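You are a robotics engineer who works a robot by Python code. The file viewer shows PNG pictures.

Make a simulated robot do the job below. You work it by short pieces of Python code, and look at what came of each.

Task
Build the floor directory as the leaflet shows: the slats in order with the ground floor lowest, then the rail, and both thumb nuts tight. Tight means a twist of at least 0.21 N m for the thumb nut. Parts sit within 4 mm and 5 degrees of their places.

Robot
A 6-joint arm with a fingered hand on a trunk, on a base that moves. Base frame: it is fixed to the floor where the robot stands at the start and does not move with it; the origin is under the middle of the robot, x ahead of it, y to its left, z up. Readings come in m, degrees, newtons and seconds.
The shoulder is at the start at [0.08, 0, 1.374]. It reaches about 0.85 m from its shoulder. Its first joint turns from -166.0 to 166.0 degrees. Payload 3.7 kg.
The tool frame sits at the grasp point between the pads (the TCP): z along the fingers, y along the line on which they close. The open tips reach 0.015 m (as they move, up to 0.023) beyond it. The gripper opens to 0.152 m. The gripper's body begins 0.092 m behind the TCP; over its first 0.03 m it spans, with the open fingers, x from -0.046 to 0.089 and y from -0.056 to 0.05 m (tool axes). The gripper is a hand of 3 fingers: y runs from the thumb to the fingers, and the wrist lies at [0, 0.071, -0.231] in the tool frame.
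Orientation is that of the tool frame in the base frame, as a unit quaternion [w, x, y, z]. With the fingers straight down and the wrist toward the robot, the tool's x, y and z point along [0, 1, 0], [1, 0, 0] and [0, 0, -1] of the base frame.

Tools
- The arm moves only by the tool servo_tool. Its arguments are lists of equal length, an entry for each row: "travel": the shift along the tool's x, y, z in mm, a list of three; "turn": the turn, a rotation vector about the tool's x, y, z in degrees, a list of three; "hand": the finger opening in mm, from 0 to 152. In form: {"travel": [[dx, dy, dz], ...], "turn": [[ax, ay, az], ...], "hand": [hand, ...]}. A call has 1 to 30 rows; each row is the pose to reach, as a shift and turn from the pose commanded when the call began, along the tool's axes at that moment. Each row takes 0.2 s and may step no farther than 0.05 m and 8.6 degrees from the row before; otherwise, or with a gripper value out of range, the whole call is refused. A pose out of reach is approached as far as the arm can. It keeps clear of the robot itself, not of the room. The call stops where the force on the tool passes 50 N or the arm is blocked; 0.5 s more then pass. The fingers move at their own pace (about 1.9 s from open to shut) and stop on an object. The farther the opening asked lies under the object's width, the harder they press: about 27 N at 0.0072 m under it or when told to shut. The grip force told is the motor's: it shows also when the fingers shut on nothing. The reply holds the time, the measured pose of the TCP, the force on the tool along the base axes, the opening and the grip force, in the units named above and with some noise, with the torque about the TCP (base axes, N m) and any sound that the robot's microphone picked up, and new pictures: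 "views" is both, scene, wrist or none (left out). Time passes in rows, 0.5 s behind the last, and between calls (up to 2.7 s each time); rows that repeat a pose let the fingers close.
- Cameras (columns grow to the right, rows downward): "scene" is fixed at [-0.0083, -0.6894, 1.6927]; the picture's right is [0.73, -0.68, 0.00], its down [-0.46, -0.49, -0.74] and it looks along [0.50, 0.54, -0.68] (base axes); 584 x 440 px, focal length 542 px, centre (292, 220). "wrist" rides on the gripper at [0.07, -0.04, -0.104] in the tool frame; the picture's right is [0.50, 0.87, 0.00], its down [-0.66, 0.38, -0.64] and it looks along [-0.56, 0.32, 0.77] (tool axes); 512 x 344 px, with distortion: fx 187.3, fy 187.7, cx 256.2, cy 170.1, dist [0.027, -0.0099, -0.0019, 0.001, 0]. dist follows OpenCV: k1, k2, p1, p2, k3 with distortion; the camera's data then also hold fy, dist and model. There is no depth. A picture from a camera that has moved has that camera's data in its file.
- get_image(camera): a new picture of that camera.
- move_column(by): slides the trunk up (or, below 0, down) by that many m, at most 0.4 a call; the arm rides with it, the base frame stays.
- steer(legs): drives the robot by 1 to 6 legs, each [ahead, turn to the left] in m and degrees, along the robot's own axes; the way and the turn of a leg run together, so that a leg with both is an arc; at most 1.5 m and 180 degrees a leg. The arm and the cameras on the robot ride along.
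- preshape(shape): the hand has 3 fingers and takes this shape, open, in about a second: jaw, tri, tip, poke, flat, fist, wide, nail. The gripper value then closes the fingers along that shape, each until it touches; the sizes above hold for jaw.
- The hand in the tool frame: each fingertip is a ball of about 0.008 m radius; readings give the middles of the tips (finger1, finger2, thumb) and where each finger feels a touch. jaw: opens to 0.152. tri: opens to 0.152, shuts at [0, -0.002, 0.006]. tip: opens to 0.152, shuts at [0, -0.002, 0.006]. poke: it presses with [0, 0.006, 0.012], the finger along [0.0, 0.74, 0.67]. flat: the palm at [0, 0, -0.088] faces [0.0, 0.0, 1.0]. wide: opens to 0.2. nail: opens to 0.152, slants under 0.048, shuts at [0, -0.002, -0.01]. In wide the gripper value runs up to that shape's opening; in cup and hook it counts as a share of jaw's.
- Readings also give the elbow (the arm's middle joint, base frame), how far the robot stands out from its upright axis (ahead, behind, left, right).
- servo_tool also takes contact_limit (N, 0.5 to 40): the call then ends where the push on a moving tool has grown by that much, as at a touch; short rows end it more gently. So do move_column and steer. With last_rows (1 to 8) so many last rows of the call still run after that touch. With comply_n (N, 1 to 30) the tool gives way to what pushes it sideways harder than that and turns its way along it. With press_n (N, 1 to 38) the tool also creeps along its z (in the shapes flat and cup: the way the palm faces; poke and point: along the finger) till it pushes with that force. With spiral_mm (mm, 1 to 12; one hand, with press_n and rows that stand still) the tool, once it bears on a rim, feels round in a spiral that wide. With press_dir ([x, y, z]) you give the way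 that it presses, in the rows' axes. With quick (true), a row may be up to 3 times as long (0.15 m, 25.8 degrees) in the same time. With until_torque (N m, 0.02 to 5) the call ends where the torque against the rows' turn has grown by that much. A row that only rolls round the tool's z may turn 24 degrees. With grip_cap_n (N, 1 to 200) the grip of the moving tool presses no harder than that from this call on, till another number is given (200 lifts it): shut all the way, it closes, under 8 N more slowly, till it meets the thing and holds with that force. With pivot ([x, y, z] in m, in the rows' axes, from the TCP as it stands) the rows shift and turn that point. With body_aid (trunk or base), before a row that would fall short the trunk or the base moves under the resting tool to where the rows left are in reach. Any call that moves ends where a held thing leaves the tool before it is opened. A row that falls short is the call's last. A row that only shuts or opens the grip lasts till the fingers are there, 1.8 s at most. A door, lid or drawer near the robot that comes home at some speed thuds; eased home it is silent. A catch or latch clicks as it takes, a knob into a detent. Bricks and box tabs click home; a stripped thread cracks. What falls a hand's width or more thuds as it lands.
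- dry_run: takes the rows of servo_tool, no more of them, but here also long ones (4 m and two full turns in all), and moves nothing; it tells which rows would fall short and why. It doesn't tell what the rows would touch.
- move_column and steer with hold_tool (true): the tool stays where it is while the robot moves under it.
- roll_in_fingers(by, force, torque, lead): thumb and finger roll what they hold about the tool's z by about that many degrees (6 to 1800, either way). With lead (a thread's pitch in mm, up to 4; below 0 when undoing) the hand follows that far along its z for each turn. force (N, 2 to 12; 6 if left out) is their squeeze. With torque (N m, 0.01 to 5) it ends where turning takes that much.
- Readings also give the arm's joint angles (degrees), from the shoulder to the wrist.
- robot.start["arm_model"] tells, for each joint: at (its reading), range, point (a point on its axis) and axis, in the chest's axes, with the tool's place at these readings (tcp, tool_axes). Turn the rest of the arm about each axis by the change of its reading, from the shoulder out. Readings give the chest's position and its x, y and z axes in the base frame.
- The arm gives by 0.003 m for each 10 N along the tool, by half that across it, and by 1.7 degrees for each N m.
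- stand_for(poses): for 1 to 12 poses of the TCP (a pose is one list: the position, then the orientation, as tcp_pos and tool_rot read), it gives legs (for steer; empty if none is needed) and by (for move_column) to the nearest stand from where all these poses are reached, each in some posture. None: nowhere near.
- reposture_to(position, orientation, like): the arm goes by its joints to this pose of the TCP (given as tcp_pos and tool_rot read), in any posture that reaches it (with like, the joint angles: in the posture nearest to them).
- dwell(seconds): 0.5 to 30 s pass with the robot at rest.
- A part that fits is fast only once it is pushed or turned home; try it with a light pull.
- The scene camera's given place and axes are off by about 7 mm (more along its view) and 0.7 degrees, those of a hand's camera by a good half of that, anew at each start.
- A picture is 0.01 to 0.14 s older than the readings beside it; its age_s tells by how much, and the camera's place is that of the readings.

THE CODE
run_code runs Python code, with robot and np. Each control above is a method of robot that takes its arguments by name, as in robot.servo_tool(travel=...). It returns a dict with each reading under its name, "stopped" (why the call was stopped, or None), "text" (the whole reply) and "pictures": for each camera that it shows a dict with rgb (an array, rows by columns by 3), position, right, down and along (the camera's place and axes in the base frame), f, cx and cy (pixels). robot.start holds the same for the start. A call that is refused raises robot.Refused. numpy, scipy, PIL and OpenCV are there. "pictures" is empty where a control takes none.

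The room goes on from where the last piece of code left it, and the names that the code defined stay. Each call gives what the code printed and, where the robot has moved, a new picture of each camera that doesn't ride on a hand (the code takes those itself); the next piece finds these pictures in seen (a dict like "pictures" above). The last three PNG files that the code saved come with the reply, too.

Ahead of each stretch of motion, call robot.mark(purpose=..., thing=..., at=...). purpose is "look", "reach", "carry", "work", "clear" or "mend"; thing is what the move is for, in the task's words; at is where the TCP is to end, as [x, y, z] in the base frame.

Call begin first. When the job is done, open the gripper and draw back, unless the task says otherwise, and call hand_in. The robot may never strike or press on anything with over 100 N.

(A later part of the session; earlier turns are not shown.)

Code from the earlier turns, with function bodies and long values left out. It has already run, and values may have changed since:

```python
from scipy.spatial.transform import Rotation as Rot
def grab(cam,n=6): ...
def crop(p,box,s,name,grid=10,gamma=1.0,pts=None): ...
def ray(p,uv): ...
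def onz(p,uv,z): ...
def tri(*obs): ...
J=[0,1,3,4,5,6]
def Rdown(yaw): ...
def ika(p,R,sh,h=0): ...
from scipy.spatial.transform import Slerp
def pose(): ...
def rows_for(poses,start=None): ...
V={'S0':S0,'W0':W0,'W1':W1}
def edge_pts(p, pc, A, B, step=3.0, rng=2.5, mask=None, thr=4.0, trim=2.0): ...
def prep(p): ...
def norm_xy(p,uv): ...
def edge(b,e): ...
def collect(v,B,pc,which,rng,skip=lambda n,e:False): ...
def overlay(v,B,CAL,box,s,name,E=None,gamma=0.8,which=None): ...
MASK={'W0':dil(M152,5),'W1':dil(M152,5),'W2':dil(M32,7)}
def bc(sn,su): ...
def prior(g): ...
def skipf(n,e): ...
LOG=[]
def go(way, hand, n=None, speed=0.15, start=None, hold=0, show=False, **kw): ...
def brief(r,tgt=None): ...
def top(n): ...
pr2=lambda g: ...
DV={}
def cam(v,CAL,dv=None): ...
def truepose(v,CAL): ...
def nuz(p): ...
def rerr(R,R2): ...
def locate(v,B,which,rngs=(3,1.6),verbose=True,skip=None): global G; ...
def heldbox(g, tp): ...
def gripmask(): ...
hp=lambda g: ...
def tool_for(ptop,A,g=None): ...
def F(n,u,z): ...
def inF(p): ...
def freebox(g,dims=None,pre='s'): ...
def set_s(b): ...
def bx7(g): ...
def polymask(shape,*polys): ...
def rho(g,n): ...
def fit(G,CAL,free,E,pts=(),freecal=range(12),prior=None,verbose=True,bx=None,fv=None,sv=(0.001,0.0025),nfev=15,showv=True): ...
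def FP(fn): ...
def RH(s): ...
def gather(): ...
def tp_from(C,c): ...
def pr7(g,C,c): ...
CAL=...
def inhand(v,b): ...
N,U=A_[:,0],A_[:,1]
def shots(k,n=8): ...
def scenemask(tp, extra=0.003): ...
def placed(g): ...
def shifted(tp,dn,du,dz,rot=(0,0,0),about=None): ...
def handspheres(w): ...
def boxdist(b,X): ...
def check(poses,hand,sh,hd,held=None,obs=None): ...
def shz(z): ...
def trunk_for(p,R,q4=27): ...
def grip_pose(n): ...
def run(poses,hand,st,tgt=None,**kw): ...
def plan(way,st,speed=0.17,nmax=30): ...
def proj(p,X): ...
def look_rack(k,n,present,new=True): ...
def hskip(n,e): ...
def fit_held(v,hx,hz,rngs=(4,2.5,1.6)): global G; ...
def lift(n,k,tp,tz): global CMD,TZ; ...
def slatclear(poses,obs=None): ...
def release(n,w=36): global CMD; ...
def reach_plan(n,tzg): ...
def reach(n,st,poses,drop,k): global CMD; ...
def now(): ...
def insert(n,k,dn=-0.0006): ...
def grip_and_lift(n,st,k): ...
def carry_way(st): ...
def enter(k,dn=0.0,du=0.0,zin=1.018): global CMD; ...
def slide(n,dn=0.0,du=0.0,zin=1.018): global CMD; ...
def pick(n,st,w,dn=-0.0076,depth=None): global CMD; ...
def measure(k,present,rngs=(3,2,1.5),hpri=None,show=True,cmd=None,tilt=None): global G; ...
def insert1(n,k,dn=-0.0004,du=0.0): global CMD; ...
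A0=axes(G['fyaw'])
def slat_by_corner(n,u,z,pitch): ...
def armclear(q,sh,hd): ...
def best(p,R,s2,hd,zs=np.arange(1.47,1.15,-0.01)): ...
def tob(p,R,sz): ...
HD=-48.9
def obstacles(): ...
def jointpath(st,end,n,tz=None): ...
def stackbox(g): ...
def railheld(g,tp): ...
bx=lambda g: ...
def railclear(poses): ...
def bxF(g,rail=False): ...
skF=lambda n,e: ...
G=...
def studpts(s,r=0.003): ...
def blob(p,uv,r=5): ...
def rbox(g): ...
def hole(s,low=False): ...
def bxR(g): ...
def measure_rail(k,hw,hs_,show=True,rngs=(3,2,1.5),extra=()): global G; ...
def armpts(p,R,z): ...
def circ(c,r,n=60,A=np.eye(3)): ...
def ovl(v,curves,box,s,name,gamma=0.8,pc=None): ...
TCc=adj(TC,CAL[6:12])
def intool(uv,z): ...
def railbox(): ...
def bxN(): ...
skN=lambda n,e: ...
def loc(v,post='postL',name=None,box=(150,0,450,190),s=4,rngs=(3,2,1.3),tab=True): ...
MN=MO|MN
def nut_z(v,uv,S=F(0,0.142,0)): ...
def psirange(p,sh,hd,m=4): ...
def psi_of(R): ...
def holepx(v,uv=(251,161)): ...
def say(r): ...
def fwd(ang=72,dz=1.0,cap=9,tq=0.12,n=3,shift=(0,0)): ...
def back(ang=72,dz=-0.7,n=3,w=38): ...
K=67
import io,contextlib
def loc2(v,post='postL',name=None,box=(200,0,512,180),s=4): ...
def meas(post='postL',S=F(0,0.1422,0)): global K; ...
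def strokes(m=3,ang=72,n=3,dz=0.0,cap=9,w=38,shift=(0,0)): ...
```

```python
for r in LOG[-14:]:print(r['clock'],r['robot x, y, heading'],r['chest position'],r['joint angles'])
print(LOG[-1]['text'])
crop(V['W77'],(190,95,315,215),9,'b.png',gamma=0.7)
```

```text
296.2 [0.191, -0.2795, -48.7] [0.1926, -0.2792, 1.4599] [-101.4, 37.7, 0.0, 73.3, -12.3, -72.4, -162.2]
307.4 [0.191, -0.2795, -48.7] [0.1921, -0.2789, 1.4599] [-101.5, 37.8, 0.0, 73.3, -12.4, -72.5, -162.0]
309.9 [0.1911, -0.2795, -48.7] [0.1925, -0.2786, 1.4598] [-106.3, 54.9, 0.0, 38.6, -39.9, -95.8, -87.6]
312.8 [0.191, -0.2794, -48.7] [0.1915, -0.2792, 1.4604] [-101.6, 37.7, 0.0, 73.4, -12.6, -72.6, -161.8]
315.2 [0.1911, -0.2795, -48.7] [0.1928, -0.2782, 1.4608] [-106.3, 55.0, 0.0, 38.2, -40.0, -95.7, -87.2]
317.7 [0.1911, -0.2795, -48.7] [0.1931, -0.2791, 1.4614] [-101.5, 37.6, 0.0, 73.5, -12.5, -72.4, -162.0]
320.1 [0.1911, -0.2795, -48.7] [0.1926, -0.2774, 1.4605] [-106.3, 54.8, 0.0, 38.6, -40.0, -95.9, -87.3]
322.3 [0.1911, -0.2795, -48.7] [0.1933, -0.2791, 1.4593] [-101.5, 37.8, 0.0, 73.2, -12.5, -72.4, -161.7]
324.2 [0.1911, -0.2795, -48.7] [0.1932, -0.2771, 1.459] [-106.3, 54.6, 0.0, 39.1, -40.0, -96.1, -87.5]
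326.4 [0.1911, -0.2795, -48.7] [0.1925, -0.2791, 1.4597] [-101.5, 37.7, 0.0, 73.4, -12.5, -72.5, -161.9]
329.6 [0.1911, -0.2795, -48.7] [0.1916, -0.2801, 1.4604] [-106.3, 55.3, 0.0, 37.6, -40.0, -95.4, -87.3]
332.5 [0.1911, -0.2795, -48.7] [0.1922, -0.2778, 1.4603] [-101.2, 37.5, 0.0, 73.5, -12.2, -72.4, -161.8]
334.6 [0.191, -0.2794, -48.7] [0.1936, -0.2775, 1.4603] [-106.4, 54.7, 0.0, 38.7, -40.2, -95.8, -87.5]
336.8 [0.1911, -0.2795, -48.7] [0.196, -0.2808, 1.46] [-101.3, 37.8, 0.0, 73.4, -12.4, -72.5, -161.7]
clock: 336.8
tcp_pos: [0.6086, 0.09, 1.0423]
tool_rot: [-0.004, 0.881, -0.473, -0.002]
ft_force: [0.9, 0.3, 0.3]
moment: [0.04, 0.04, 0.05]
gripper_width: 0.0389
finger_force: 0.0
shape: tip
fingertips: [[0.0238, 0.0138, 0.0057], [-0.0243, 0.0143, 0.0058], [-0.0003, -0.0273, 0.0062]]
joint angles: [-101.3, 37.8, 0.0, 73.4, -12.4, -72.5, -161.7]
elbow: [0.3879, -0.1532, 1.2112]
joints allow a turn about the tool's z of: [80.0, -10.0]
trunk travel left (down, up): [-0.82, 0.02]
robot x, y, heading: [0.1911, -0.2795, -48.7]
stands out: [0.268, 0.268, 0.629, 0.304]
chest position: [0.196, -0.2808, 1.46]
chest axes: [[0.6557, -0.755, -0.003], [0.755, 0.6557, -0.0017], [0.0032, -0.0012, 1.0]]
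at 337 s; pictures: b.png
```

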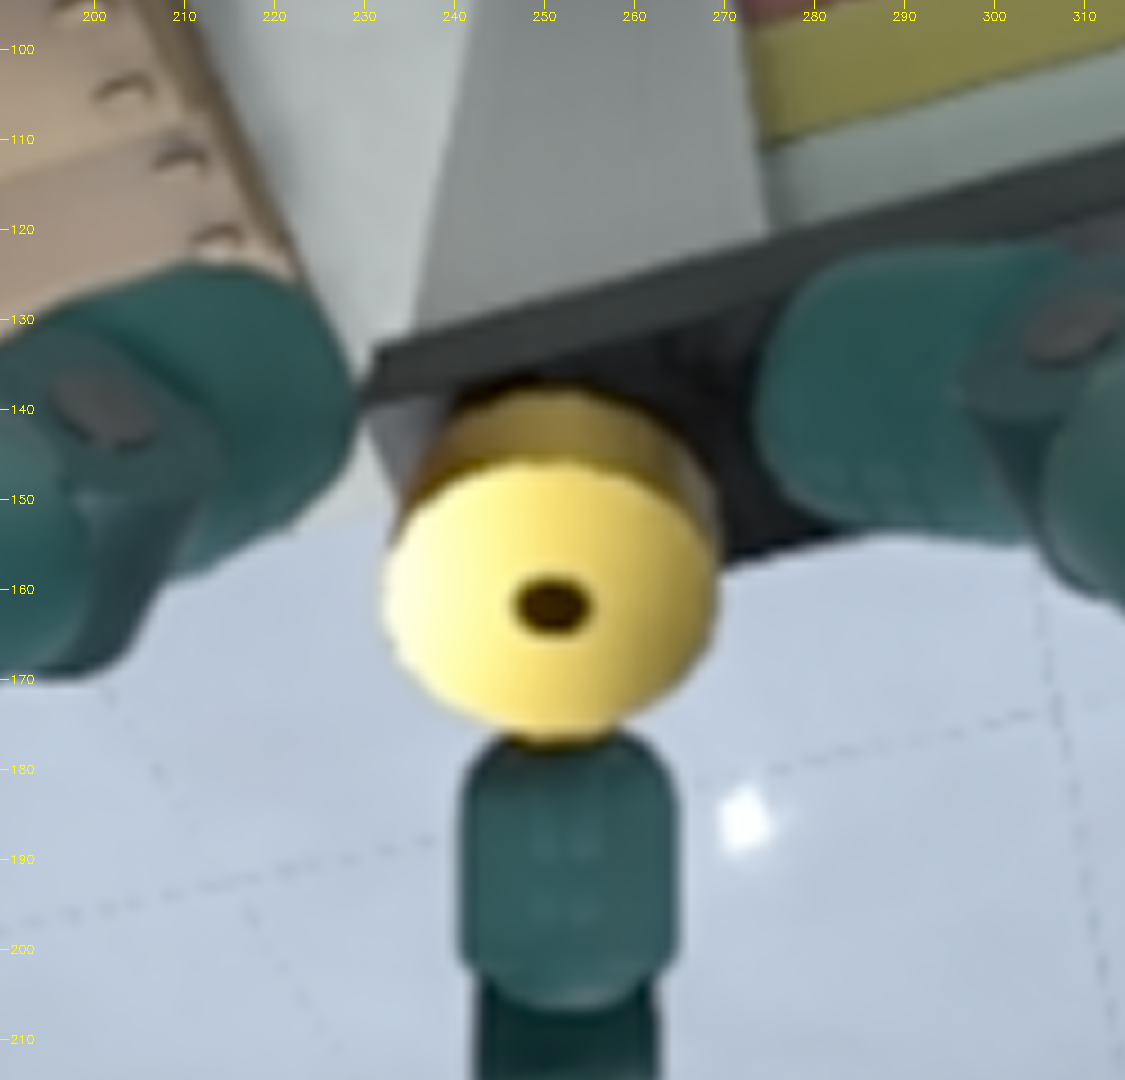

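```python
EZ=np.cumsum([8,17,22,17,8])/72
def fwd(ang=72,dz=0.2,cap=9,tq=0.1,shift=(0,0),ez=EZ,nc=2):
    n=len(ez);tr=[[shift[0],shift[1],dz]]*(n+nc);tu=[[0,0,0]]*nc+[[0,0,float(ang*e)] for e in ez]
    r=robot.servo_tool(travel=tr,turn=tu,hand=[0]*(n+nc),grip_cap_n=cap,until_torque=tq);LOG.append(r);say(r);return r
def back(ang=72,w=38,ez=EZ,shift=(0,0,0)):
    n=len(ez);tu=[[0,0,0]]+[[0,0,float(-ang*e)] for e in ez]
    r=robot.servo_tool(travel=[list(shift)]*(n+1),turn=tu,hand=[w]*(n+1));LOG.append(r);say(r);return r
for j in range(6):
    r=fwd()
    if r['stopped']:break
    r=back();meas()
```

```text
t 339.4 at [-0.0012  0.1411  1.0406] psi 141.8 F [2.4, -0.7, 1.0] M [0.03, -0.01, 0.03] w 0.0243 ff 8.5 | touch: [[0.0103, 0.0073, 0.0054], [-0.0122, 0.0062, 0.0052], [-0.001, -0.014, 0.0049]]
t 341.8 at [-0.0017  0.1395  1.0417] psi 214.1 F [0.6, -0.8, 0.3] M [-0.04, 0.01, -0.02] w 0.0388 ff 0.1 | 
   W78 hole [250.   161.04] nut top [0.     0.1423 1.0388] tcp [0.0012 0.1403 1.0421] rail [1.44, 0.96, 0.88]
t 344.9 at [-0.0023  0.1421  1.0404] psi 141.7 F [1.3, 3.0, -0.7] M [0.03, -0.06, 0.09] w 0.0237 ff 8.6 | touch: [[0.0114, 0.0051, 0.0042], [-0.0131, 0.0055, 0.0056], [0.0016, -0.0149, 0.0063]] | stopped in row 7: the torque grew by the amount asked; the commanded pose is now the measured one
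at 345 s; pictures: scene
```

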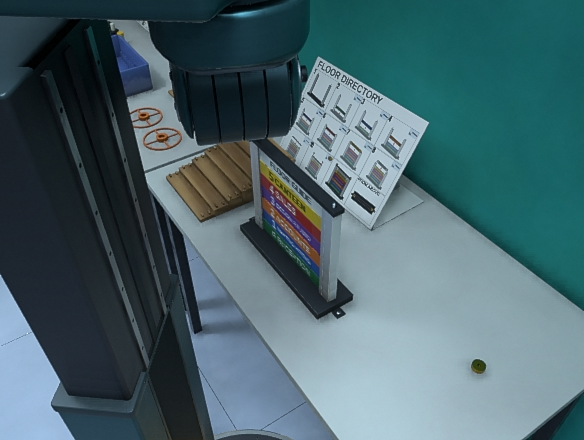

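```python
def toolshift(r,dn,du,dz):
    R=Rot.from_quat(np.roll(r['tool_rot'],-1)).as_matrix();return (R.T@(A0@[dn,du,dz])).round(2).tolist()
r=back(ang=62,shift=toolshift(r,0.7,0.3,0.7));X,tc=meas()
crop(V['W%d'%(K-1)],(190,95,315,215),9,'b.png',gamma=0.7)
```

```text
t 347.0 at [-0.002   0.1418  1.0424] psi 203.8 F [-0.5, -0.1, -0.4] M [0.01, 0.03, 0.0] w 0.0374 ff 0.0 | 
   W79 hole [250.78 159.36] nut top [-0.      0.1421  1.0389] tcp [0.0005 0.1407 1.0436] rail [1.31, 0.88, 0.75]
at 347 s; pictures: scene, b.png
```

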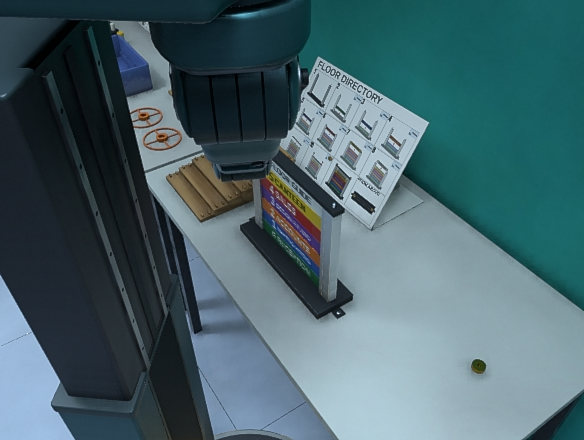

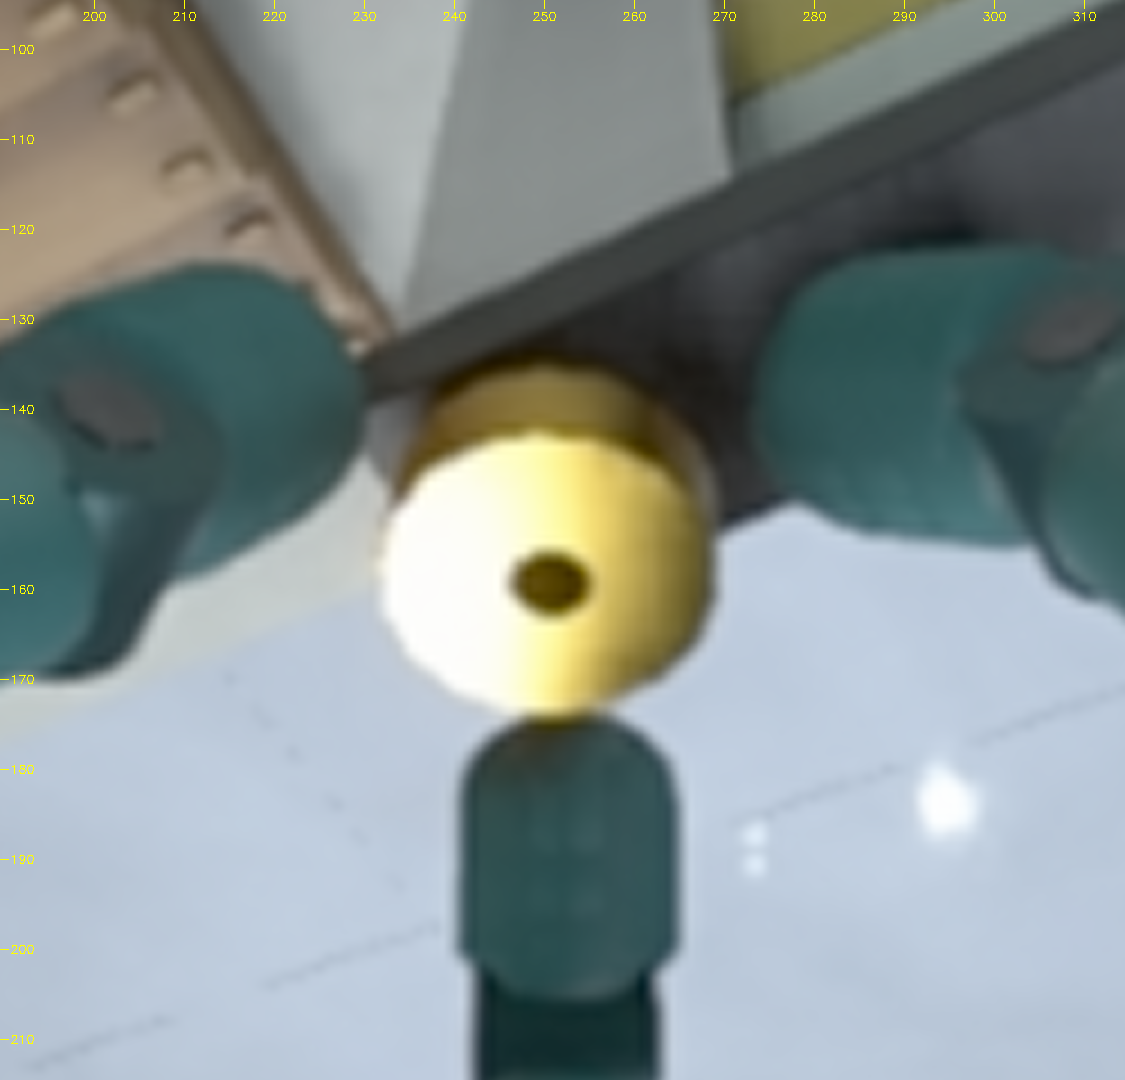

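```python
sh_=toolshift(r,-0.3,1.1,-2.2)
def tighten(sh_,n=24,step=2.0,cap=22,tq=0.28,nc=5,w0=36):
    tr=[sh_]*(1+nc+n);tu=[[0,0,0]]*(1+nc)+[[0,0,step*(i+1)] for i in range(n)]
    r=robot.servo_tool(travel=tr,turn=tu,hand=[w0]+[0]*(nc+n),grip_cap_n=cap,until_torque=tq);LOG.append(r);say(r);return r
r=tighten(sh_,w0=34)
print(r['text'])
V['W%d'%K]=prep(grab('wrist',8));crop(V['W%d'%K],(190,95,315,215),9,'b.png',gamma=0.7);K+=1
```

```text
t 356.7 at [-0.0025  0.1444  1.0398] psi 156.5 F [-1.1, 2.4, -0.4] M [-0.03, -0.04, 0.25] w 0.0241 ff 22.4 | touch: [[0.0127, 0.0058, 0.0044], [-0.0113, 0.0054, 0.0049], [0.0002, -0.0152, 0.006]]
clock: 356.7
tcp_pos: [0.6044, 0.0953, 1.0398]
tool_rot: [0.006, -0.548, 0.836, -0.001]
ft_force: [-1.1, 2.4, -0.4]
moment: [-0.03, -0.04, 0.25]
gripper_width: 0.0241
finger_force: 22.4
shape: tip
fingertips: [[0.0163, 0.0084, 0.0042], [-0.0142, 0.0082, 0.0041], [-0.0004, -0.0187, 0.0056]]
touch: [[0.0127, 0.0058, 0.0044], [-0.0113, 0.0054, 0.0049], [0.0002, -0.0152, 0.006]]
joint angles: [-106.5, 49.2, 0.0, 50.0, -39.8, -90.8, -102.3]
elbow: [0.3967, -0.1032, 1.2641]
joints allow a turn about the tool's z of: [20.0, -60.0]
trunk travel left (down, up): [-0.82, 0.02]
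robot x, y, heading: [0.191, -0.2794, -48.7]
stands out: [0.268, 0.268, 0.607, 0.304]
chest position: [0.1922, -0.2776, 1.4592]
chest axes: [[0.6564, -0.7544, 0.0006], [0.7544, 0.6564, -0.0007], [0.0001, 0.0009, 1.0]]
at 357 s; pictures: scene, b.png
```

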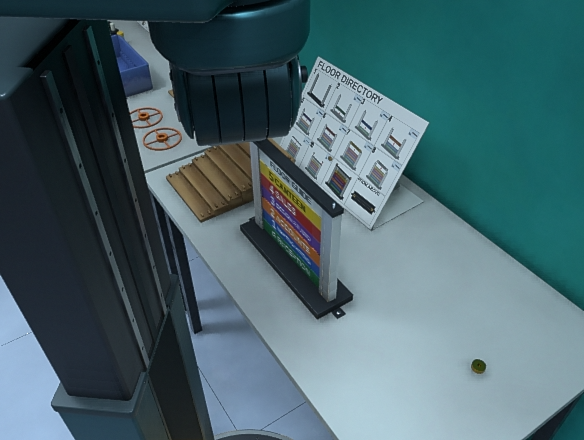

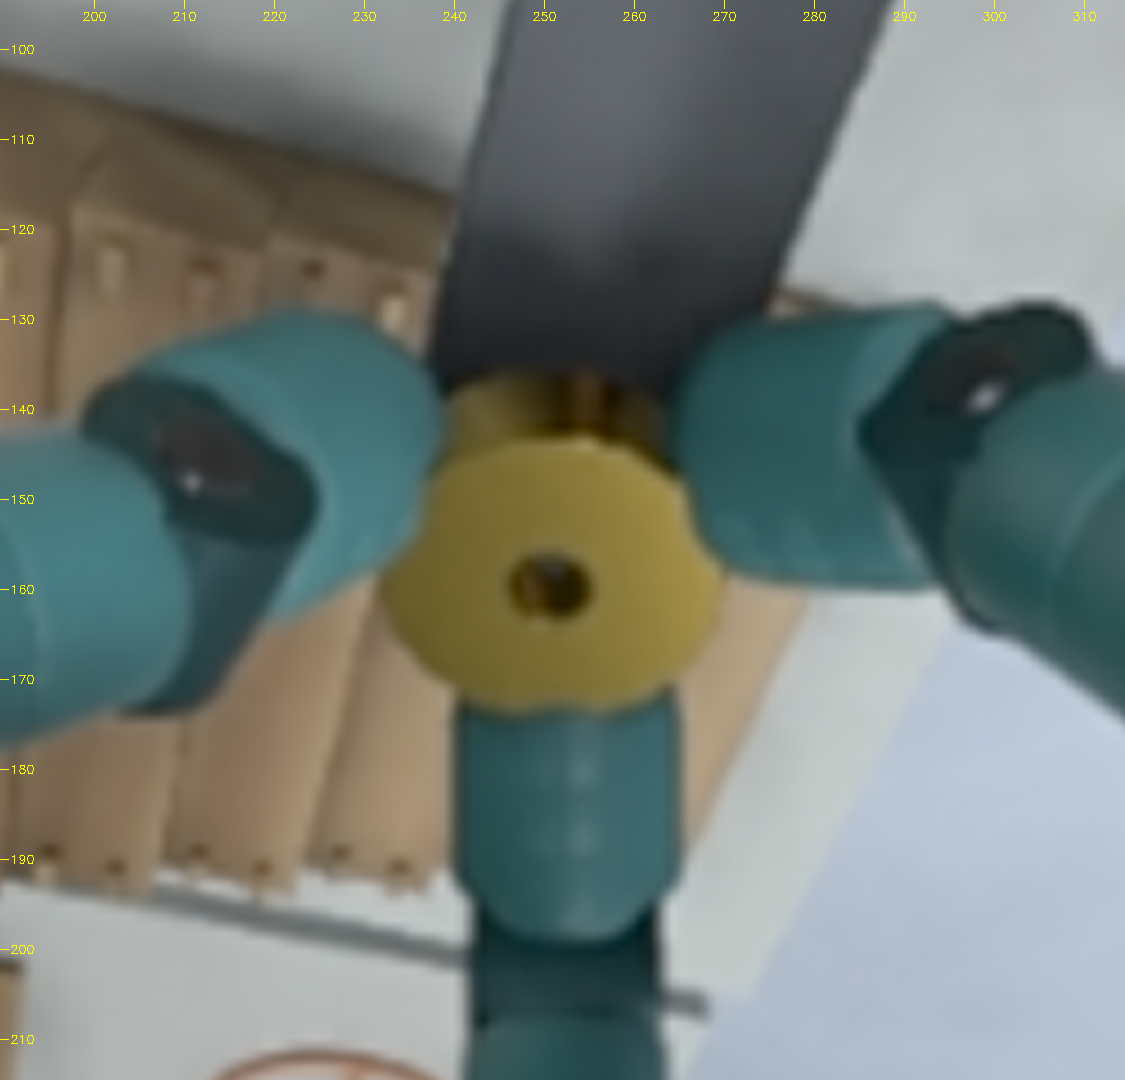

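```python
g=robot.get_image(camera='wrist');print(list(g),g['text'][:400])
tu=[[0,0,2.0*(i+1)] for i in range(7)]
r=robot.servo_tool(travel=[[0,0,0]]*7,turn=tu,hand=[0]*7,until_torque=0.07);LOG.append(r);say(r);print(r['fingertips'])
```

```text
['stopped', 'text', 'taken', 'pictures'] taken
t 359.0 at [-0.0022  0.1447  1.0399] psi 142.3 F [-1.1, 2.3, 0.0] M [0.01, 0.0, 0.23] w 0.024 ff 22.0 | touch: [[0.0122, 0.0055, 0.0055], [-0.0107, 0.005, 0.0046], [0.0001, -0.0143, 0.0062]]
[[0.0163, 0.0084, 0.0042], [-0.0142, 0.0082, 0.0041], [-0.0004, -0.0187, 0.0056]]
at 359 s; pictures: scene
```

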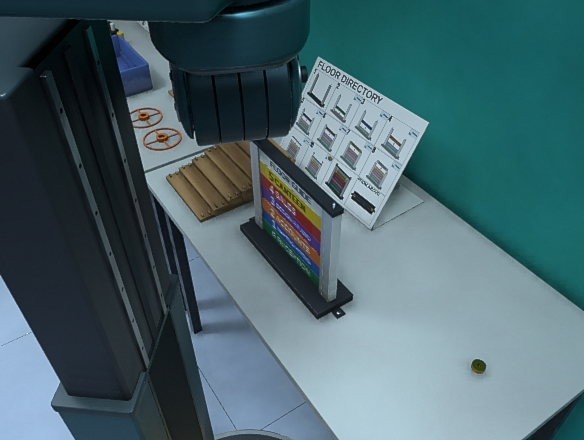

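```python
r=back(ang=42,w=34,ez=np.cumsum([8,13,13,8])/42,shift=toolshift(r,0.3,-1.0,0.0))
X,tc=meas()
sh_=toolshift(r,*(np.array([0,0.142,1.0408])-tc)*700);print(sh_)
r=tighten(sh_,n=12,step=2.0,cap=200,tq=0.30,nc=4,w0=30);print(r['fingertips'])
```

```text
t 361.3 at [-0.0013  0.1423  1.0406] psi 184.2 F [-0.3, -1.0, 0.9] M [-0.02, -0.02, -0.03] w 0.0332 ff 0.2 | touch: [[0.0191, 0.015, 0.0165], -, -]
   W81 hole [250.66 160.75] nut top [0.0001 0.1423 1.0391] tcp [-0.      0.1409  1.0418] rail [0.72, 0.46, 0.2]
[-0.73, -0.18, 0.69]
t 366.9 at [-0.0002  0.1434  1.0386] psi 160.9 F [2.1, 0.6, -0.7] M [-0.02, 0.02, 0.3] w 0.0288 ff 27.3 | touch: [[0.0116, 0.0075, 0.0044], [-0.0103, 0.0075, 0.004], [0.0003, -0.0135, 0.0041]] | stopped in row 17: the torque grew by the amount asked; the commanded pose is now the measured one
[[0.0162, 0.0087, 0.004], [-0.015, 0.0081, 0.0041], [0.0, -0.0194, 0.0043]]
at 367 s; pictures: scene
```

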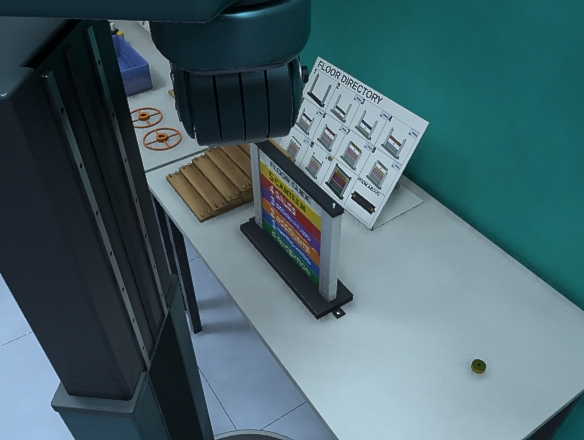

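```python
TZ=1.46
NUT2=onz(cam('S55',CAL),(478.6,364.7),0.7528);print(inF(NUT2))
for tz in (1.46,1.45,1.44,1.42):
    print(tz,psirange(NUT2+[0,0,0.003],shz(tz),HD))
for psi in (130,135,140):
    s=ika(NUT2+[0,0,0.003],Rdown(psi),shz(1.46),HD);print(psi,None if s is None else s[0][J].round(0))
hv=np.array([np.cos(np.radians(-48.7)),np.sin(np.radians(-48.7)),0])
for b in (0.28,0.30,0.32,0.34):
  for tz in (1.46,1.44):
    sh=shz(tz)-hv*b;rg=psirange(F(0,-0.1423,1.042),sh,HD);print(b,tz,inF(sh).round(3),rg,[ika(F(0,-0.1423,1.042),Rdown(x),sh,HD)[0][J].round(0).tolist() for x in (80,154) if ika(F(0,-0.1423,1.042),Rdown(x),sh,HD)])
```

```text
[ 0.1472 -0.4436  0.7528]
1.46 [(140, 152), (162, 176)]
1.45 [(120, 152), (162, 194)]
1.44 [(108, 152), (162, 206)]
1.42 [(90, 150), (164, 224)]
130 [-31.  32.  16. -60. -23. -97.]
135 [ -30.   29.   23.  -50.  -22. -112.]
140 [ -29.   27.   26.  -42.  -20. -124.]
0.28 1.46 [-0.501 -0.169  1.46 ] [(80, 160), (186, 266)] [[-50.0, 41.0, 67.0, -42.0, -111.0, -93.0], [-45.0, 28.0, 92.0, -14.0, -82.0, -161.0]]
0.28 1.44 [-0.501 -0.169  1.44 ] [(86, 160), (186, 260)] [[-50.0, 42.0, 70.0, -43.0, -113.0, -96.0], [-45.0, 29.0, 94.0, -14.0, -85.0, -161.0]]
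0.3 1.46 [-0.516 -0.157  1.46 ] [(72, 160), (184, 270)] [[-48.0, 44.0, 61.0, -42.0, -108.0, -93.0], [-43.0, 30.0, 87.0, -13.0, -80.0, -162.0]]
0.3 1.44 [-0.516 -0.157  1.44 ] [(80, 158), (184, 264)] [[-48.0, 45.0, 64.0, -43.0, -110.0, -95.0], [-43.0, 31.0, 90.0, -13.0, -83.0, -162.0]]
0.32 1.46 [-0.532 -0.144  1.46 ] [(58, 158), (182, 282), (294, 294)] [[-47.0, 47.0, 55.0, -41.0, -104.0, -92.0], [-42.0, 33.0, 83.0, -12.0, -77.0, -163.0]]
0.32 1.44 [-0.532 -0.144  1.44 ] [(70, 158), (184, 270)] [[-47.0, 48.0, 58.0, -42.0, -107.0, -94.0], [-42.0, 34.0, 85.0, -12.0, -81.0, -163.0]]
0.34 1.46 [-0.547 -0.132  1.46 ] [(62, 156), (180, 276)] [[-45.0, 51.0, 47.0, -40.0, -100.0, -90.0], [-40.0, 35.0, 78.0, -11.0, -75.0, -164.0]]
0.34 1.44 [-0.547 -0.132  1.44 ] [(56, 156), (182, 282)] [[-45.0, 51.0, 51.0, -41.0, -103.0, -93.0], [-40.0, 36.0, 81.0, -11.0, -78.0, -164.0]]
at 367 s; pictures: none, as the robot has not moved
```

```python
p,R=pose();st=(p,R);print(inF(p),psi_of(R))
R2=Rdown(138)
first=[(p+[0,0,0.0015],R)]
way=[(p+[0,0,0.032]-0.004*U,R),(F(0.05,0.04,1.09),Rdown(157)),(F(0.12,-0.2,1.06),Rdown(146)),(F(0.145,-0.39,0.95),Rdown(139)),(NUT2+[0,0,0.08],R2)]
poses=first+plan(way,first[0],speed=0.22,nmax=29);n=len(poses)
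hand=np.r_[44,np.full(n-1,48)]
check(poses[3:],hand[3:],shz(TZ),HD);print(n);print(np.array([np.r_[inF(p).round(3),ika(p,R,shz(TZ),HD)[0][J].round(0)] for p,R in poses]))
tr,tu=rows_for(poses,st);print(robot.dry_run(travel=tr,turn=tu,hand=hand.tolist())['text'])
```

```text
[0.0001 0.1438 1.0392] 160.95796135567002
hand clearance 0.029, arm axis to posts 0.172, joint margin 11.0
23
[[   0.       0.144    1.041 -106.      48.      51.     -39.     -89.    -107.   ]
 [  -0.       0.143    1.05  -106.      49.      53.     -39.     -90.    -108.   ]
 [  -0.       0.141    1.066 -106.      48.      57.     -39.     -93.    -110.   ]
 [   0.002    0.135    1.076 -105.      48.      61.     -39.     -95.    -112.   ]
 [   0.015    0.111    1.083 -103.      45.      68.     -39.     -98.    -116.   ]
 [   0.037    0.07     1.089  -99.      41.      78.     -39.    -101.    -122.   ]
 [   0.055    0.027    1.09   -94.      37.      86.     -38.    -103.    -126.   ]
 [   0.069   -0.014    1.088  -90.      33.      92.     -37.    -104.    -130.   ]
 [   0.083   -0.055    1.084  -85.      30.      97.     -36.    -104.    -133.   ]
 [   0.095   -0.097    1.079  -80.      27.     102.     -35.    -103.    -136.   ]
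 [   0.107   -0.138    1.072  -75.      24.     105.     -33.    -102.    -138.   ]
 [   0.116   -0.179    1.064  -69.      22.     107.     -32.    -101.    -141.   ]
 [   0.123   -0.219    1.055  -64.      20.     109.     -29.     -98.    -143.   ]
 [   0.129   -0.26     1.04   -57.      17.     109.     -27.     -95.    -145.   ]
 [   0.135   -0.301    1.02   -51.      15.     107.     -24.     -90.    -147.   ]
 [   0.14    -0.339    0.996  -45.      14.     104.     -22.     -84.    -149.   ]
 [   0.143   -0.372    0.969  -40.      13.      99.     -20.     -77.    -150.   ]
 [   0.146   -0.397    0.94   -36.      12.      93.     -19.     -70.    -151.   ]
 [   0.147   -0.416    0.909  -34.      12.      86.     -19.     -63.    -151.   ]
 [   0.147   -0.429    0.88   -32.      13.      79.     -19.     -56.    -150.   ]
 [   0.147   -0.437    0.856  -31.      14.      73.     -19.     -51.    -149.   ]
 [   0.147   -0.442    0.841  -30.      15.      68.     -20.     -47.    -148.   ]
 [   0.147   -0.444    0.833  -30.      15.      66.     -21.     -45.    -147.   ]]
every row is in reach
fingertips at the last pose, as now bent (base frame): [[0.627, -0.516, 0.83], [0.649, -0.494, 0.83], [0.659, -0.523, 0.83]]
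at 367 s; pictures: scene
```

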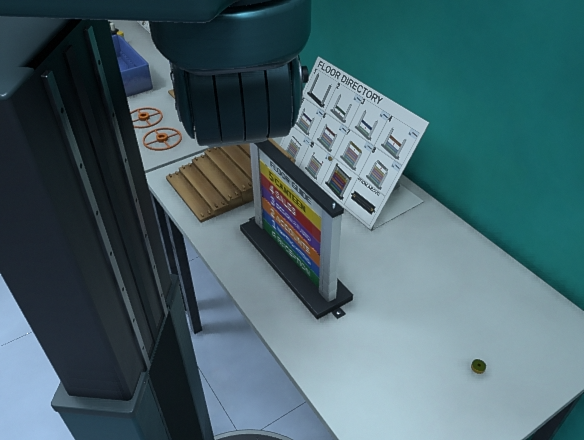

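```python
robot.mark(purpose='clear',thing='thumb nut',at=[round(float(x),4) for x in st[0]+[0,0,0.012]])
r=robot.servo_tool(travel=[[0,0,-1.5],[0,0,-5],[0,0,-12]],turn=[[0,0,0]]*3,hand=[42,48,48]);LOG.append(r);say(r)
shots(83,6);crop(V['W83'],(190,85,315,205),9,'a.png',gamma=0.7)
robot.mark(purpose='reach',thing='thumb nut',at=[round(float(x),4) for x in NUT2+[0,0,0.002]])
p,R=pose();st=(p,Slerp([0,1],Rot.from_matrix([Rdown(psi_of(R)),R]))(0.7).as_matrix())
way=[(p+[0,0,0.022]-0.006*U,R),(F(0.05,0.04,1.09),Rdown(157)),(F(0.12,-0.2,1.06),Rdown(146)),(F(0.145,-0.39,0.95),Rdown(139)),(NUT2+[0,0,0.08],R2)]
poses=plan(way,st,speed=0.22);check(poses[2:],[48]*len(poses),shz(TZ),HD)
r=run(poses,[48]*len(poses),st)
r=robot.move_column(by=-0.025);brief(r);TZ=r['chest position'][2]
shots(84,10);c84=cam('W84',CAL);uv=proj(c84,NUT2)[0];x,y=int(uv[0]),int(uv[1]);print(uv)
crop(V['W84'],(x-30,y-30,x+30,y+30),16,'b.png',grid=5,pts=[uv])
```

```text
t 368.0 at [-0.0021  0.1433  1.0531] psi 160.4 F [-0.5, -0.1, -0.4] M [-0.02, -0.02, 0.01] w 0.0491 ff 0.0 | 
hand clearance 0.033, arm axis to posts 0.172, joint margin 11.0
t 372.9 stop None F [0.4, 0.2, -0.2] M [0.01, 0.01, 0.02] w 0.0472 ff 0.1 tips [[0.028, 0.016, 0.0052], [-0.0284, 0.0158, 0.0064], [-0.0004, -0.0316, 0.0064]] q [-29.9, 14.8, 0.0, 66.3, -20.5, -45.0, -147.4] trunk 1.4595
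  pose [ 0.6528 -0.5093  0.833 ] read [0.6514, -0.509, 0.8336] err mm (n,u,z) [1.76 0.68 0.23] rot [-0.06 -0.18  0.13]
t 373.9 stop None F [-0.1, 0.2, -0.3] M [0.0, -0.02, 0.01] w 0.0472 ff 0.0 tips [[0.028, 0.016, 0.0052], [-0.0284, 0.0158, 0.0064], [-0.0004, -0.0316, 0.0064]] q [-29.9, 14.8, 0.0, 65.5, -20.8, -44.4, -147.0] trunk 1.4375
  pose [ 0.6528 -0.509   0.8087] read [0.6508, -0.5083, 0.8087] 
[255.0471 124.824 ]
at 374 s; pictures: scene, a.png, b.png
```

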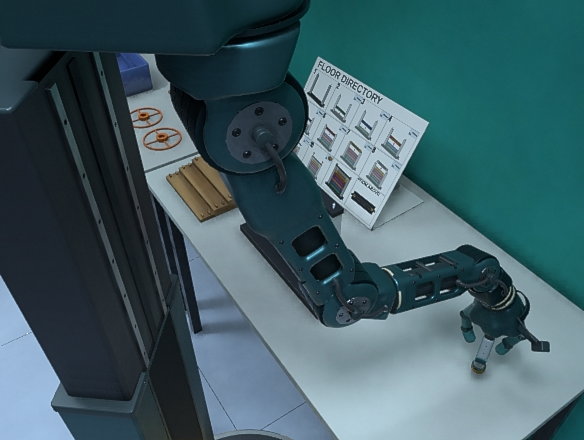

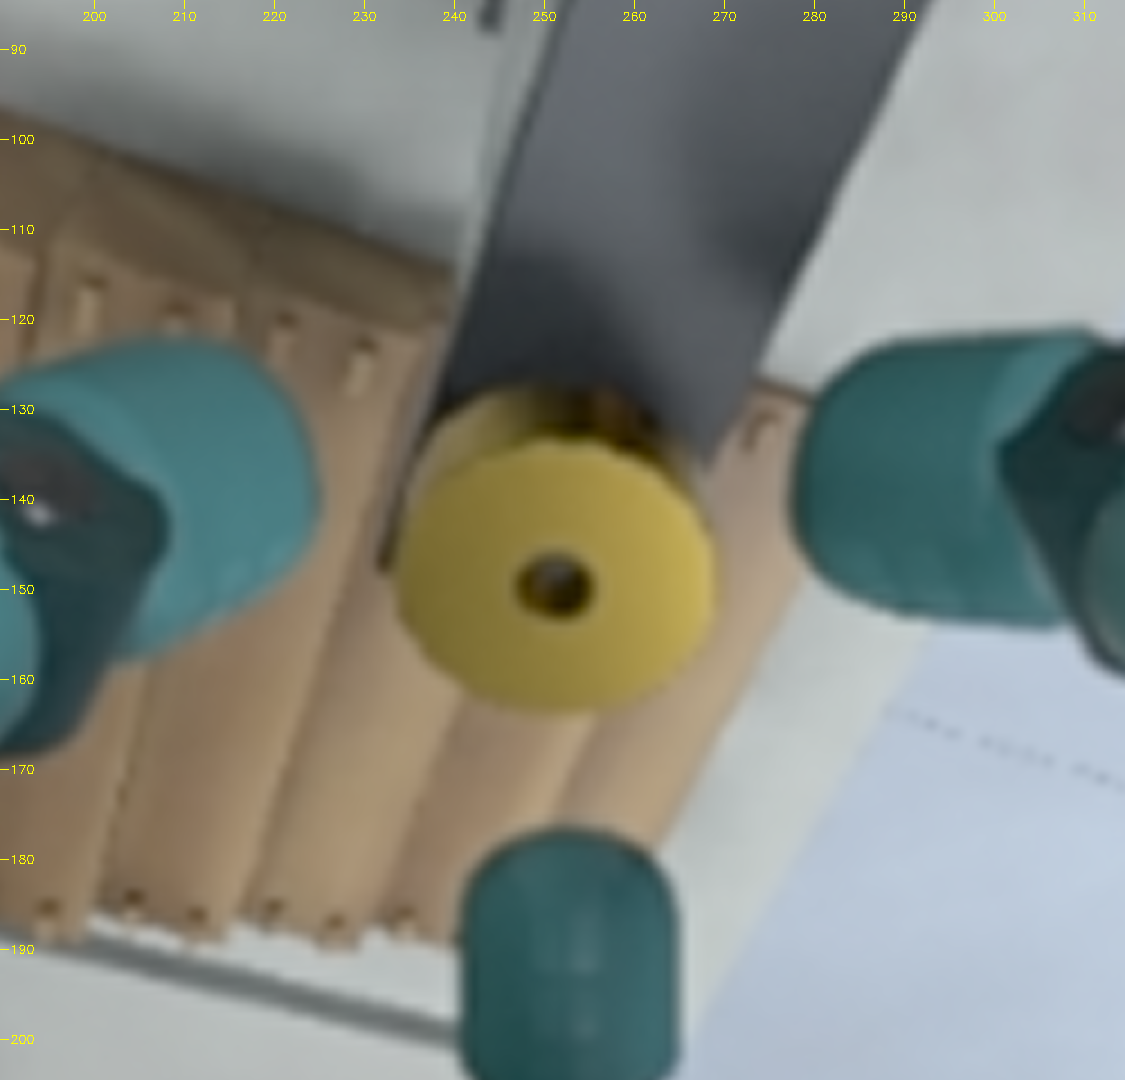

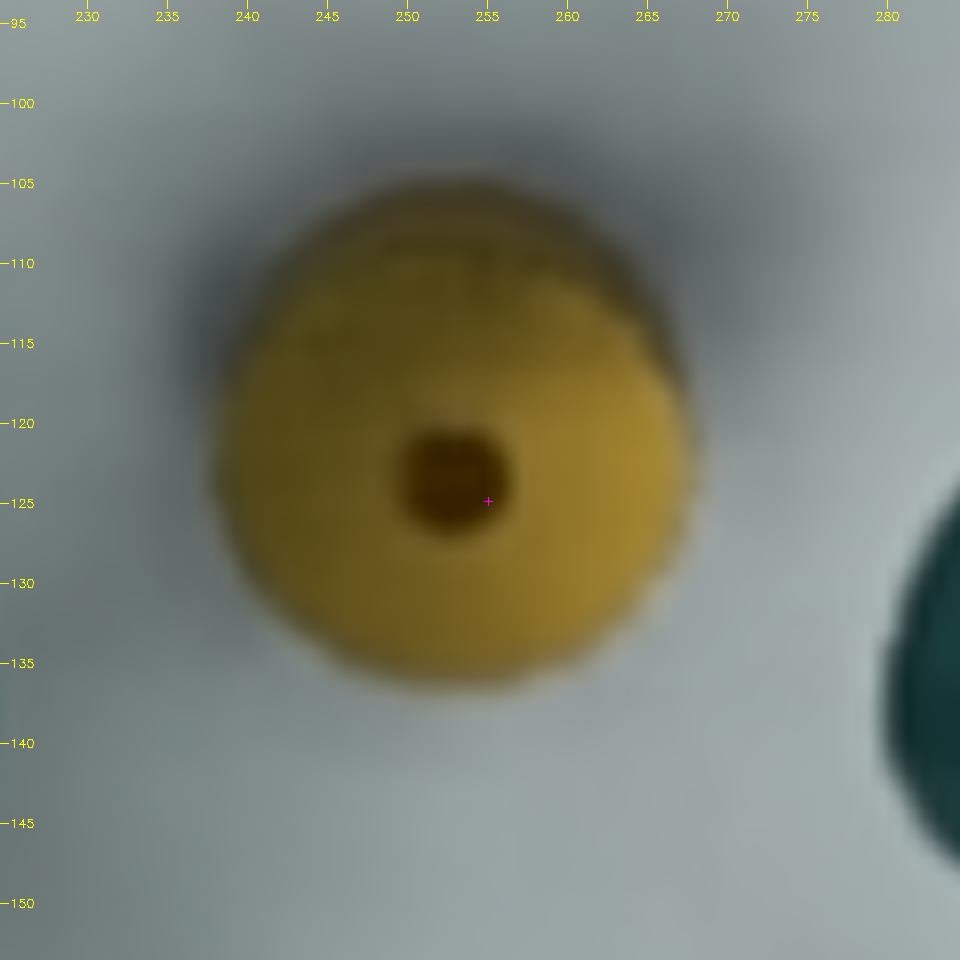

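```python
h84=np.array([253.0,123.6]);X,e=tri((cam('S55',CAL),(478.6,364.7)),(c84,h84));print(inF(X),e)
NUT2=onz(c84,h84,0.7532);print(inF(NUT2))
st=truepose('W84',CAL);tgt=np.r_[NUT2[:2],0.7595]
poses=go([(tgt+[0,0,0.02],R2),(tgt,R2)],0,n=5,start=st,show=True)[0]
r=run(poses,[46,42,42,42,42],st)
shots(85,8);p,R=truepose('W85',CAL);print(inF(p))
c85=cam('W85',CAL);h=holepx('W85',proj(c85,NUT2)[0]);X=onz(c85,h,0.7532);print(h,inF(X),'nut in tool',(R.T@(X-p)*1000).round(2))
ovl('W85',[circ(X,0.014),circ(X,0.0035),circ(X-[0,0,0.009],0.014)],np.array((200,112,300,202)),11,'a.png',0.6)
```

```text
[ 0.1493 -0.4429  0.7494] [0.0003416323095210532, 0.0003416323095211718]
[ 0.149  -0.4451  0.7532]
t 375.4 stop None F [-0.8, 0.5, -0.1] M [-0.02, 0.01, -0.02] w 0.041 ff 0.1 tips [[0.0248, 0.0141, 0.0056], [-0.0258, 0.0142, 0.0056], [0.0002, -0.0291, 0.0053]] q [-29.7, 19.8, 0.0, 46.8, -28.3, -32.0, -137.6] trunk 1.4357
  pose [ 0.6535 -0.5112  0.759 ] read [0.6506, -0.5107, 0.7598] err mm (n,u,z) [ 0.85  0.47 -0.47] rot [ 0.02 -0.07 -0.22]
[ 0.1499 -0.4446  0.759 ]
[252.8173 156.3625] [ 0.1494 -0.4453  0.7532] nut in tool [0.86 0.05 5.83]
at 375 s; pictures: scene, a.png
```

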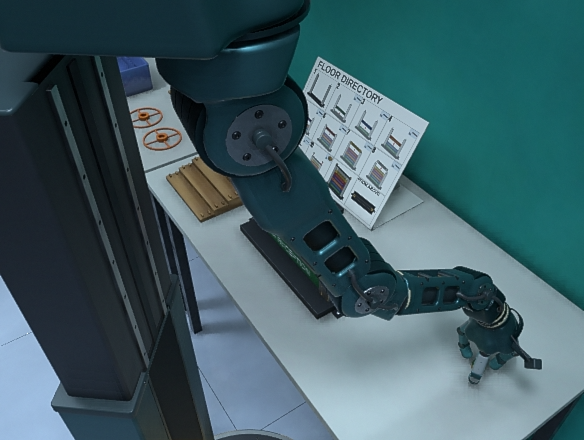

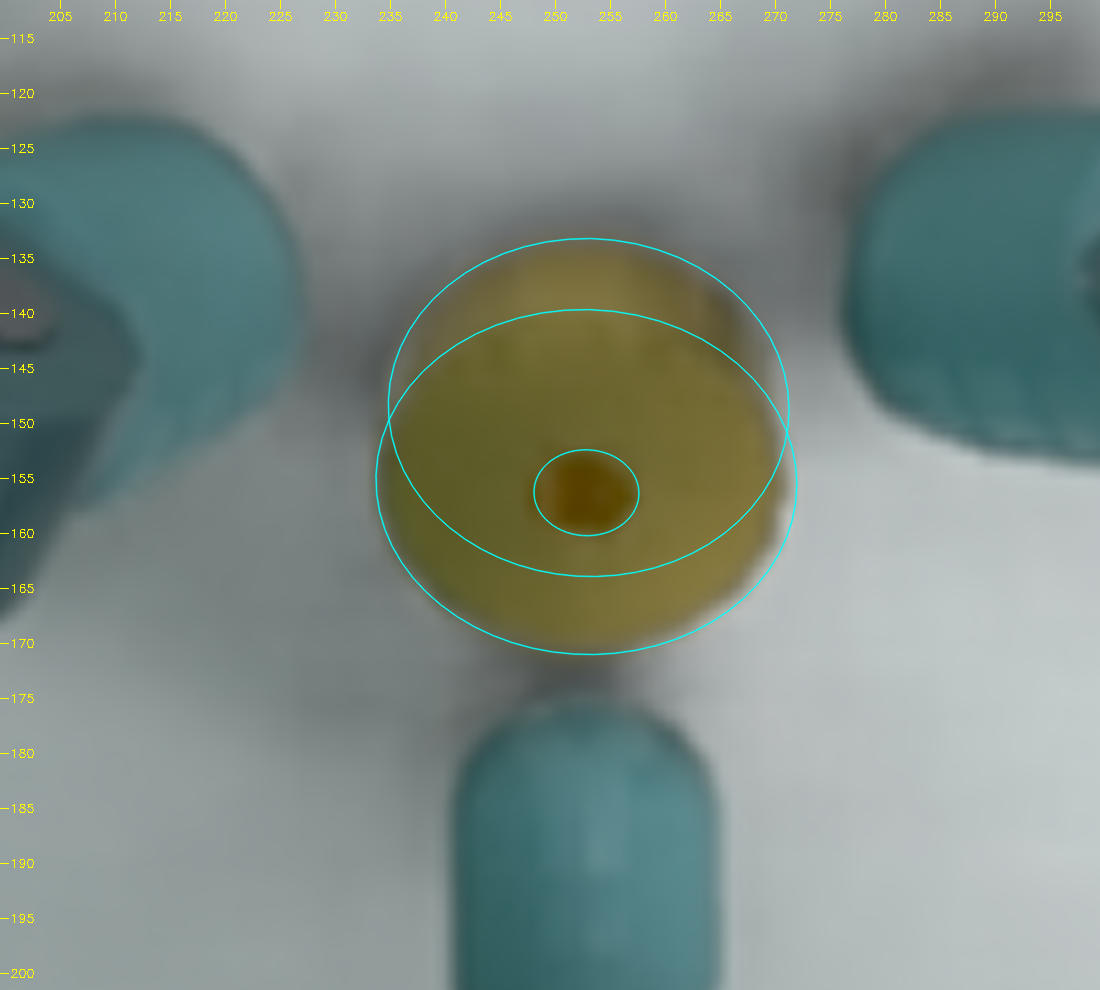

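```python
r=robot.servo_tool(travel=[[0.3,0,1.3]]+[[0.5,0,2.5]]*6,turn=[[0,0,0]]*7,hand=[40,36,0,0,0,0,0],grip_cap_n=12);LOG.append(r);say(r);print(r['fingertips'])
shots(86,8);h=holepx('W86');print(h)
o,d=ray(TCc,h);t=((np.zeros(3)-o)[:2]@d[:2])/(d[:2]@d[:2]);print((o+t*d)*1000)
crop(V['W86'],(200,112,300,202),11,'a.png',gamma=0.7)
```

```text
t 377.3 at [ 0.1481 -0.4457  0.7565] psi 137.6 F [0.0, 0.7, -0.6] M [0.04, 0.04, -0.01] w 0.023 ff 8.5 | mean force: [0.02, 0.13, 0.38] | touch: [[0.0134, 0.007, 0.0053], [-0.0092, 0.0083, 0.0052], [0.0017, -0.0123, 0.0063]]
[[0.0178, 0.0094, 0.0061], [-0.0161, 0.0085, 0.0049], [0.0005, -0.0179, 0.0068]]
[254.0799 159.0474]
[0.679  1.2471 3.5499]
at 377 s; pictures: scene, a.png
```

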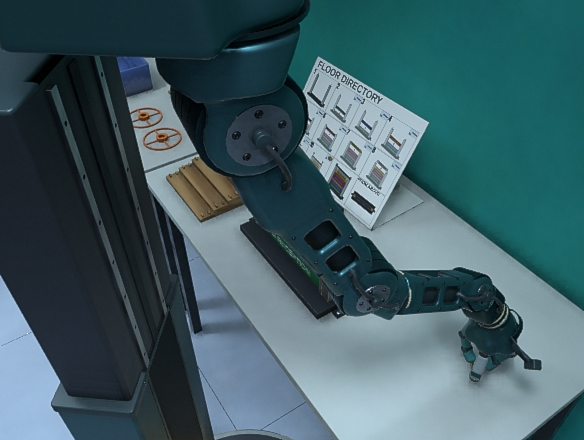

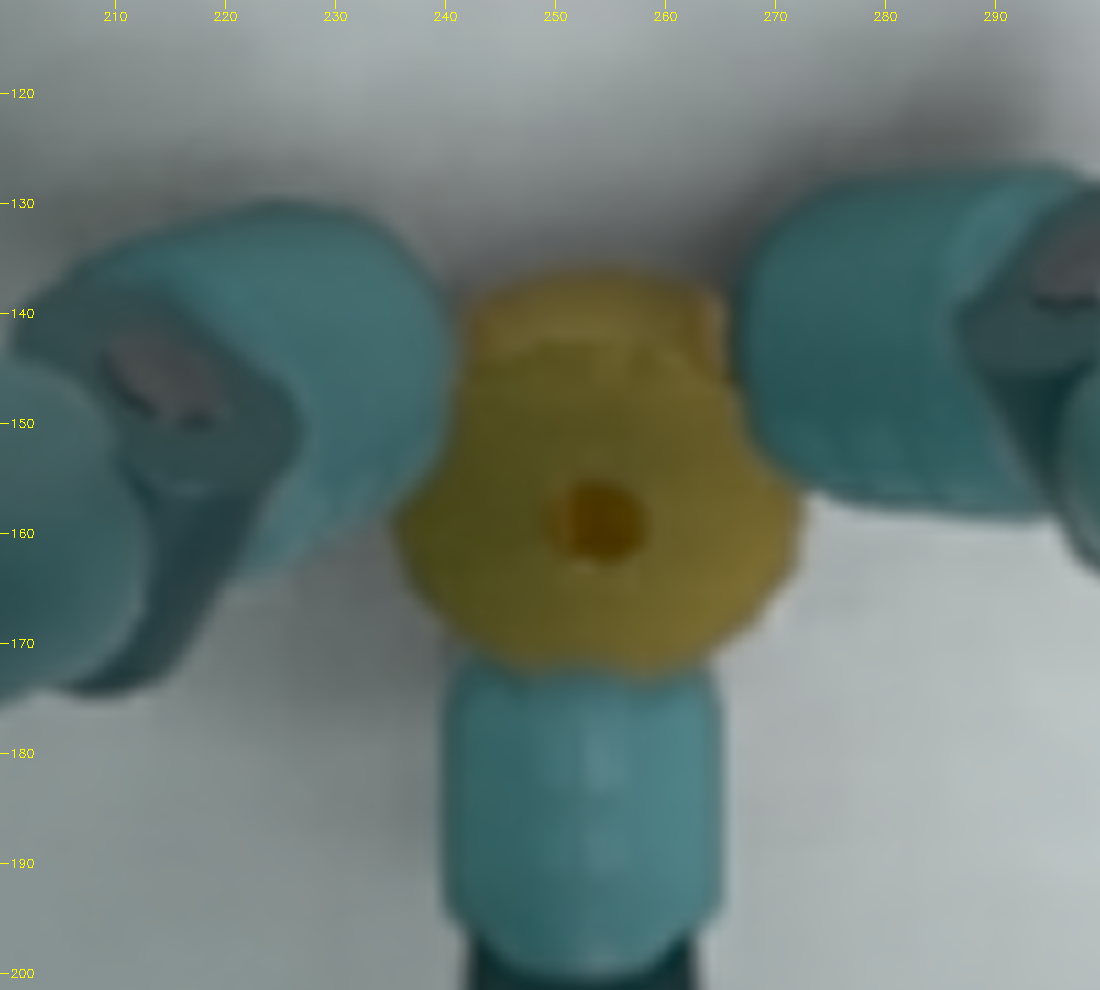

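```python
SR=F(0,-0.1423,1.0322);RR_=Rdown(150);BK=0.335
robot.mark(purpose='carry',thing='thumb nut',at=[round(float(x),4) for x in SR+[0,0,0.012]])
p,R=pose();st=(p,Slerp([0,1],Rot.from_matrix([Rdown(psi_of(R)),R]))(0.7).as_matrix())
pre=SR+[0,0,0.053]+hv*BK;print(inF(pre))
way=[(p+[0,0,0.03],R2),((p+pre)/2+[0,0,0.02]-0.01*N,Rdown(141)),(pre,RR_)]
poses=plan(way,st,speed=0.2);check(poses,[24]*len(poses),shz(TZ),HD)
print(np.array([np.r_[inF(p).round(3),ika(p,R,shz(TZ),HD)[0][J].round(0)] for p,R in poses]))
tr,tu=rows_for(poses,st);d=robot.dry_run(travel=tr,turn=tu,hand=[0]*len(poses))['text'];print(d)
if d.startswith('every row'):
    r=run(poses,[0]*len(poses),st)
    shots(87,6);print(holepx('W87'));crop(V['W87'],(0,0,512,344),2.5,'a.png',grid=40)
```

```text
[ 0.261  -0.3523  1.0852]
hand clearance 0.216, arm axis to posts 0.220, joint margin 10.0
[[   0.15    -0.445    0.768  -29.      20.      49.     -27.     -33.    -139.   ]
 [   0.15    -0.445    0.794  -29.      17.      59.     -22.     -41.    -145.   ]
 [   0.156   -0.439    0.831  -30.      15.      70.     -19.     -49.    -150.   ]
 [   0.168   -0.426    0.87   -32.      16.      77.     -18.     -57.    -151.   ]
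 [   0.183   -0.411    0.908  -35.      18.      82.     -18.     -64.    -152.   ]
 [   0.197   -0.397    0.945  -36.      21.      86.     -18.     -71.    -153.   ]
 [   0.212   -0.386    0.983  -38.      25.      88.     -16.     -76.    -156.   ]
 [   0.228   -0.374    1.019  -39.      29.      89.     -15.     -81.    -158.   ]
 [   0.244   -0.363    1.054  -40.      34.      88.     -15.     -85.    -160.   ]
 [   0.256   -0.355    1.076  -41.      38.      86.     -14.     -86.    -162.   ]
 [   0.261   -0.352    1.085  -41.      39.      86.     -14.     -87.    -162.   ]]
every row is in reach
fingertips at the last pose, as now bent (base frame): [[0.759, -0.45, 1.079], [0.777, -0.421, 1.08], [0.792, -0.448, 1.079]]
t 380.0 stop None F [-1.3, -0.7, -0.7] M [-0.01, -0.02, -0.03] w 0.0235 ff 8.3 tips [[0.0178, 0.0094, 0.0061], [-0.0161, 0.0085, 0.0049], [0.0005, -0.0179, 0.0068]] q [-41.1, 38.8, 0.0, 87.2, -13.8, -88.4, -162.5] trunk 1.4356
  > touch: [[0.0132, 0.007, 0.0059], [-0.0103, 0.0078, 0.0052], [-0.0002, -0.0129, 0.006]]
  pose [ 0.7747 -0.4397  1.0851] read [0.7739, -0.4384, 1.0858] err mm (n,u,z) [-3.98 -1.12 -0.08] rot [0.1  0.34 0.37]
[254.1958 158.898 ]
at 380 s; pictures: scene, a.png
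```

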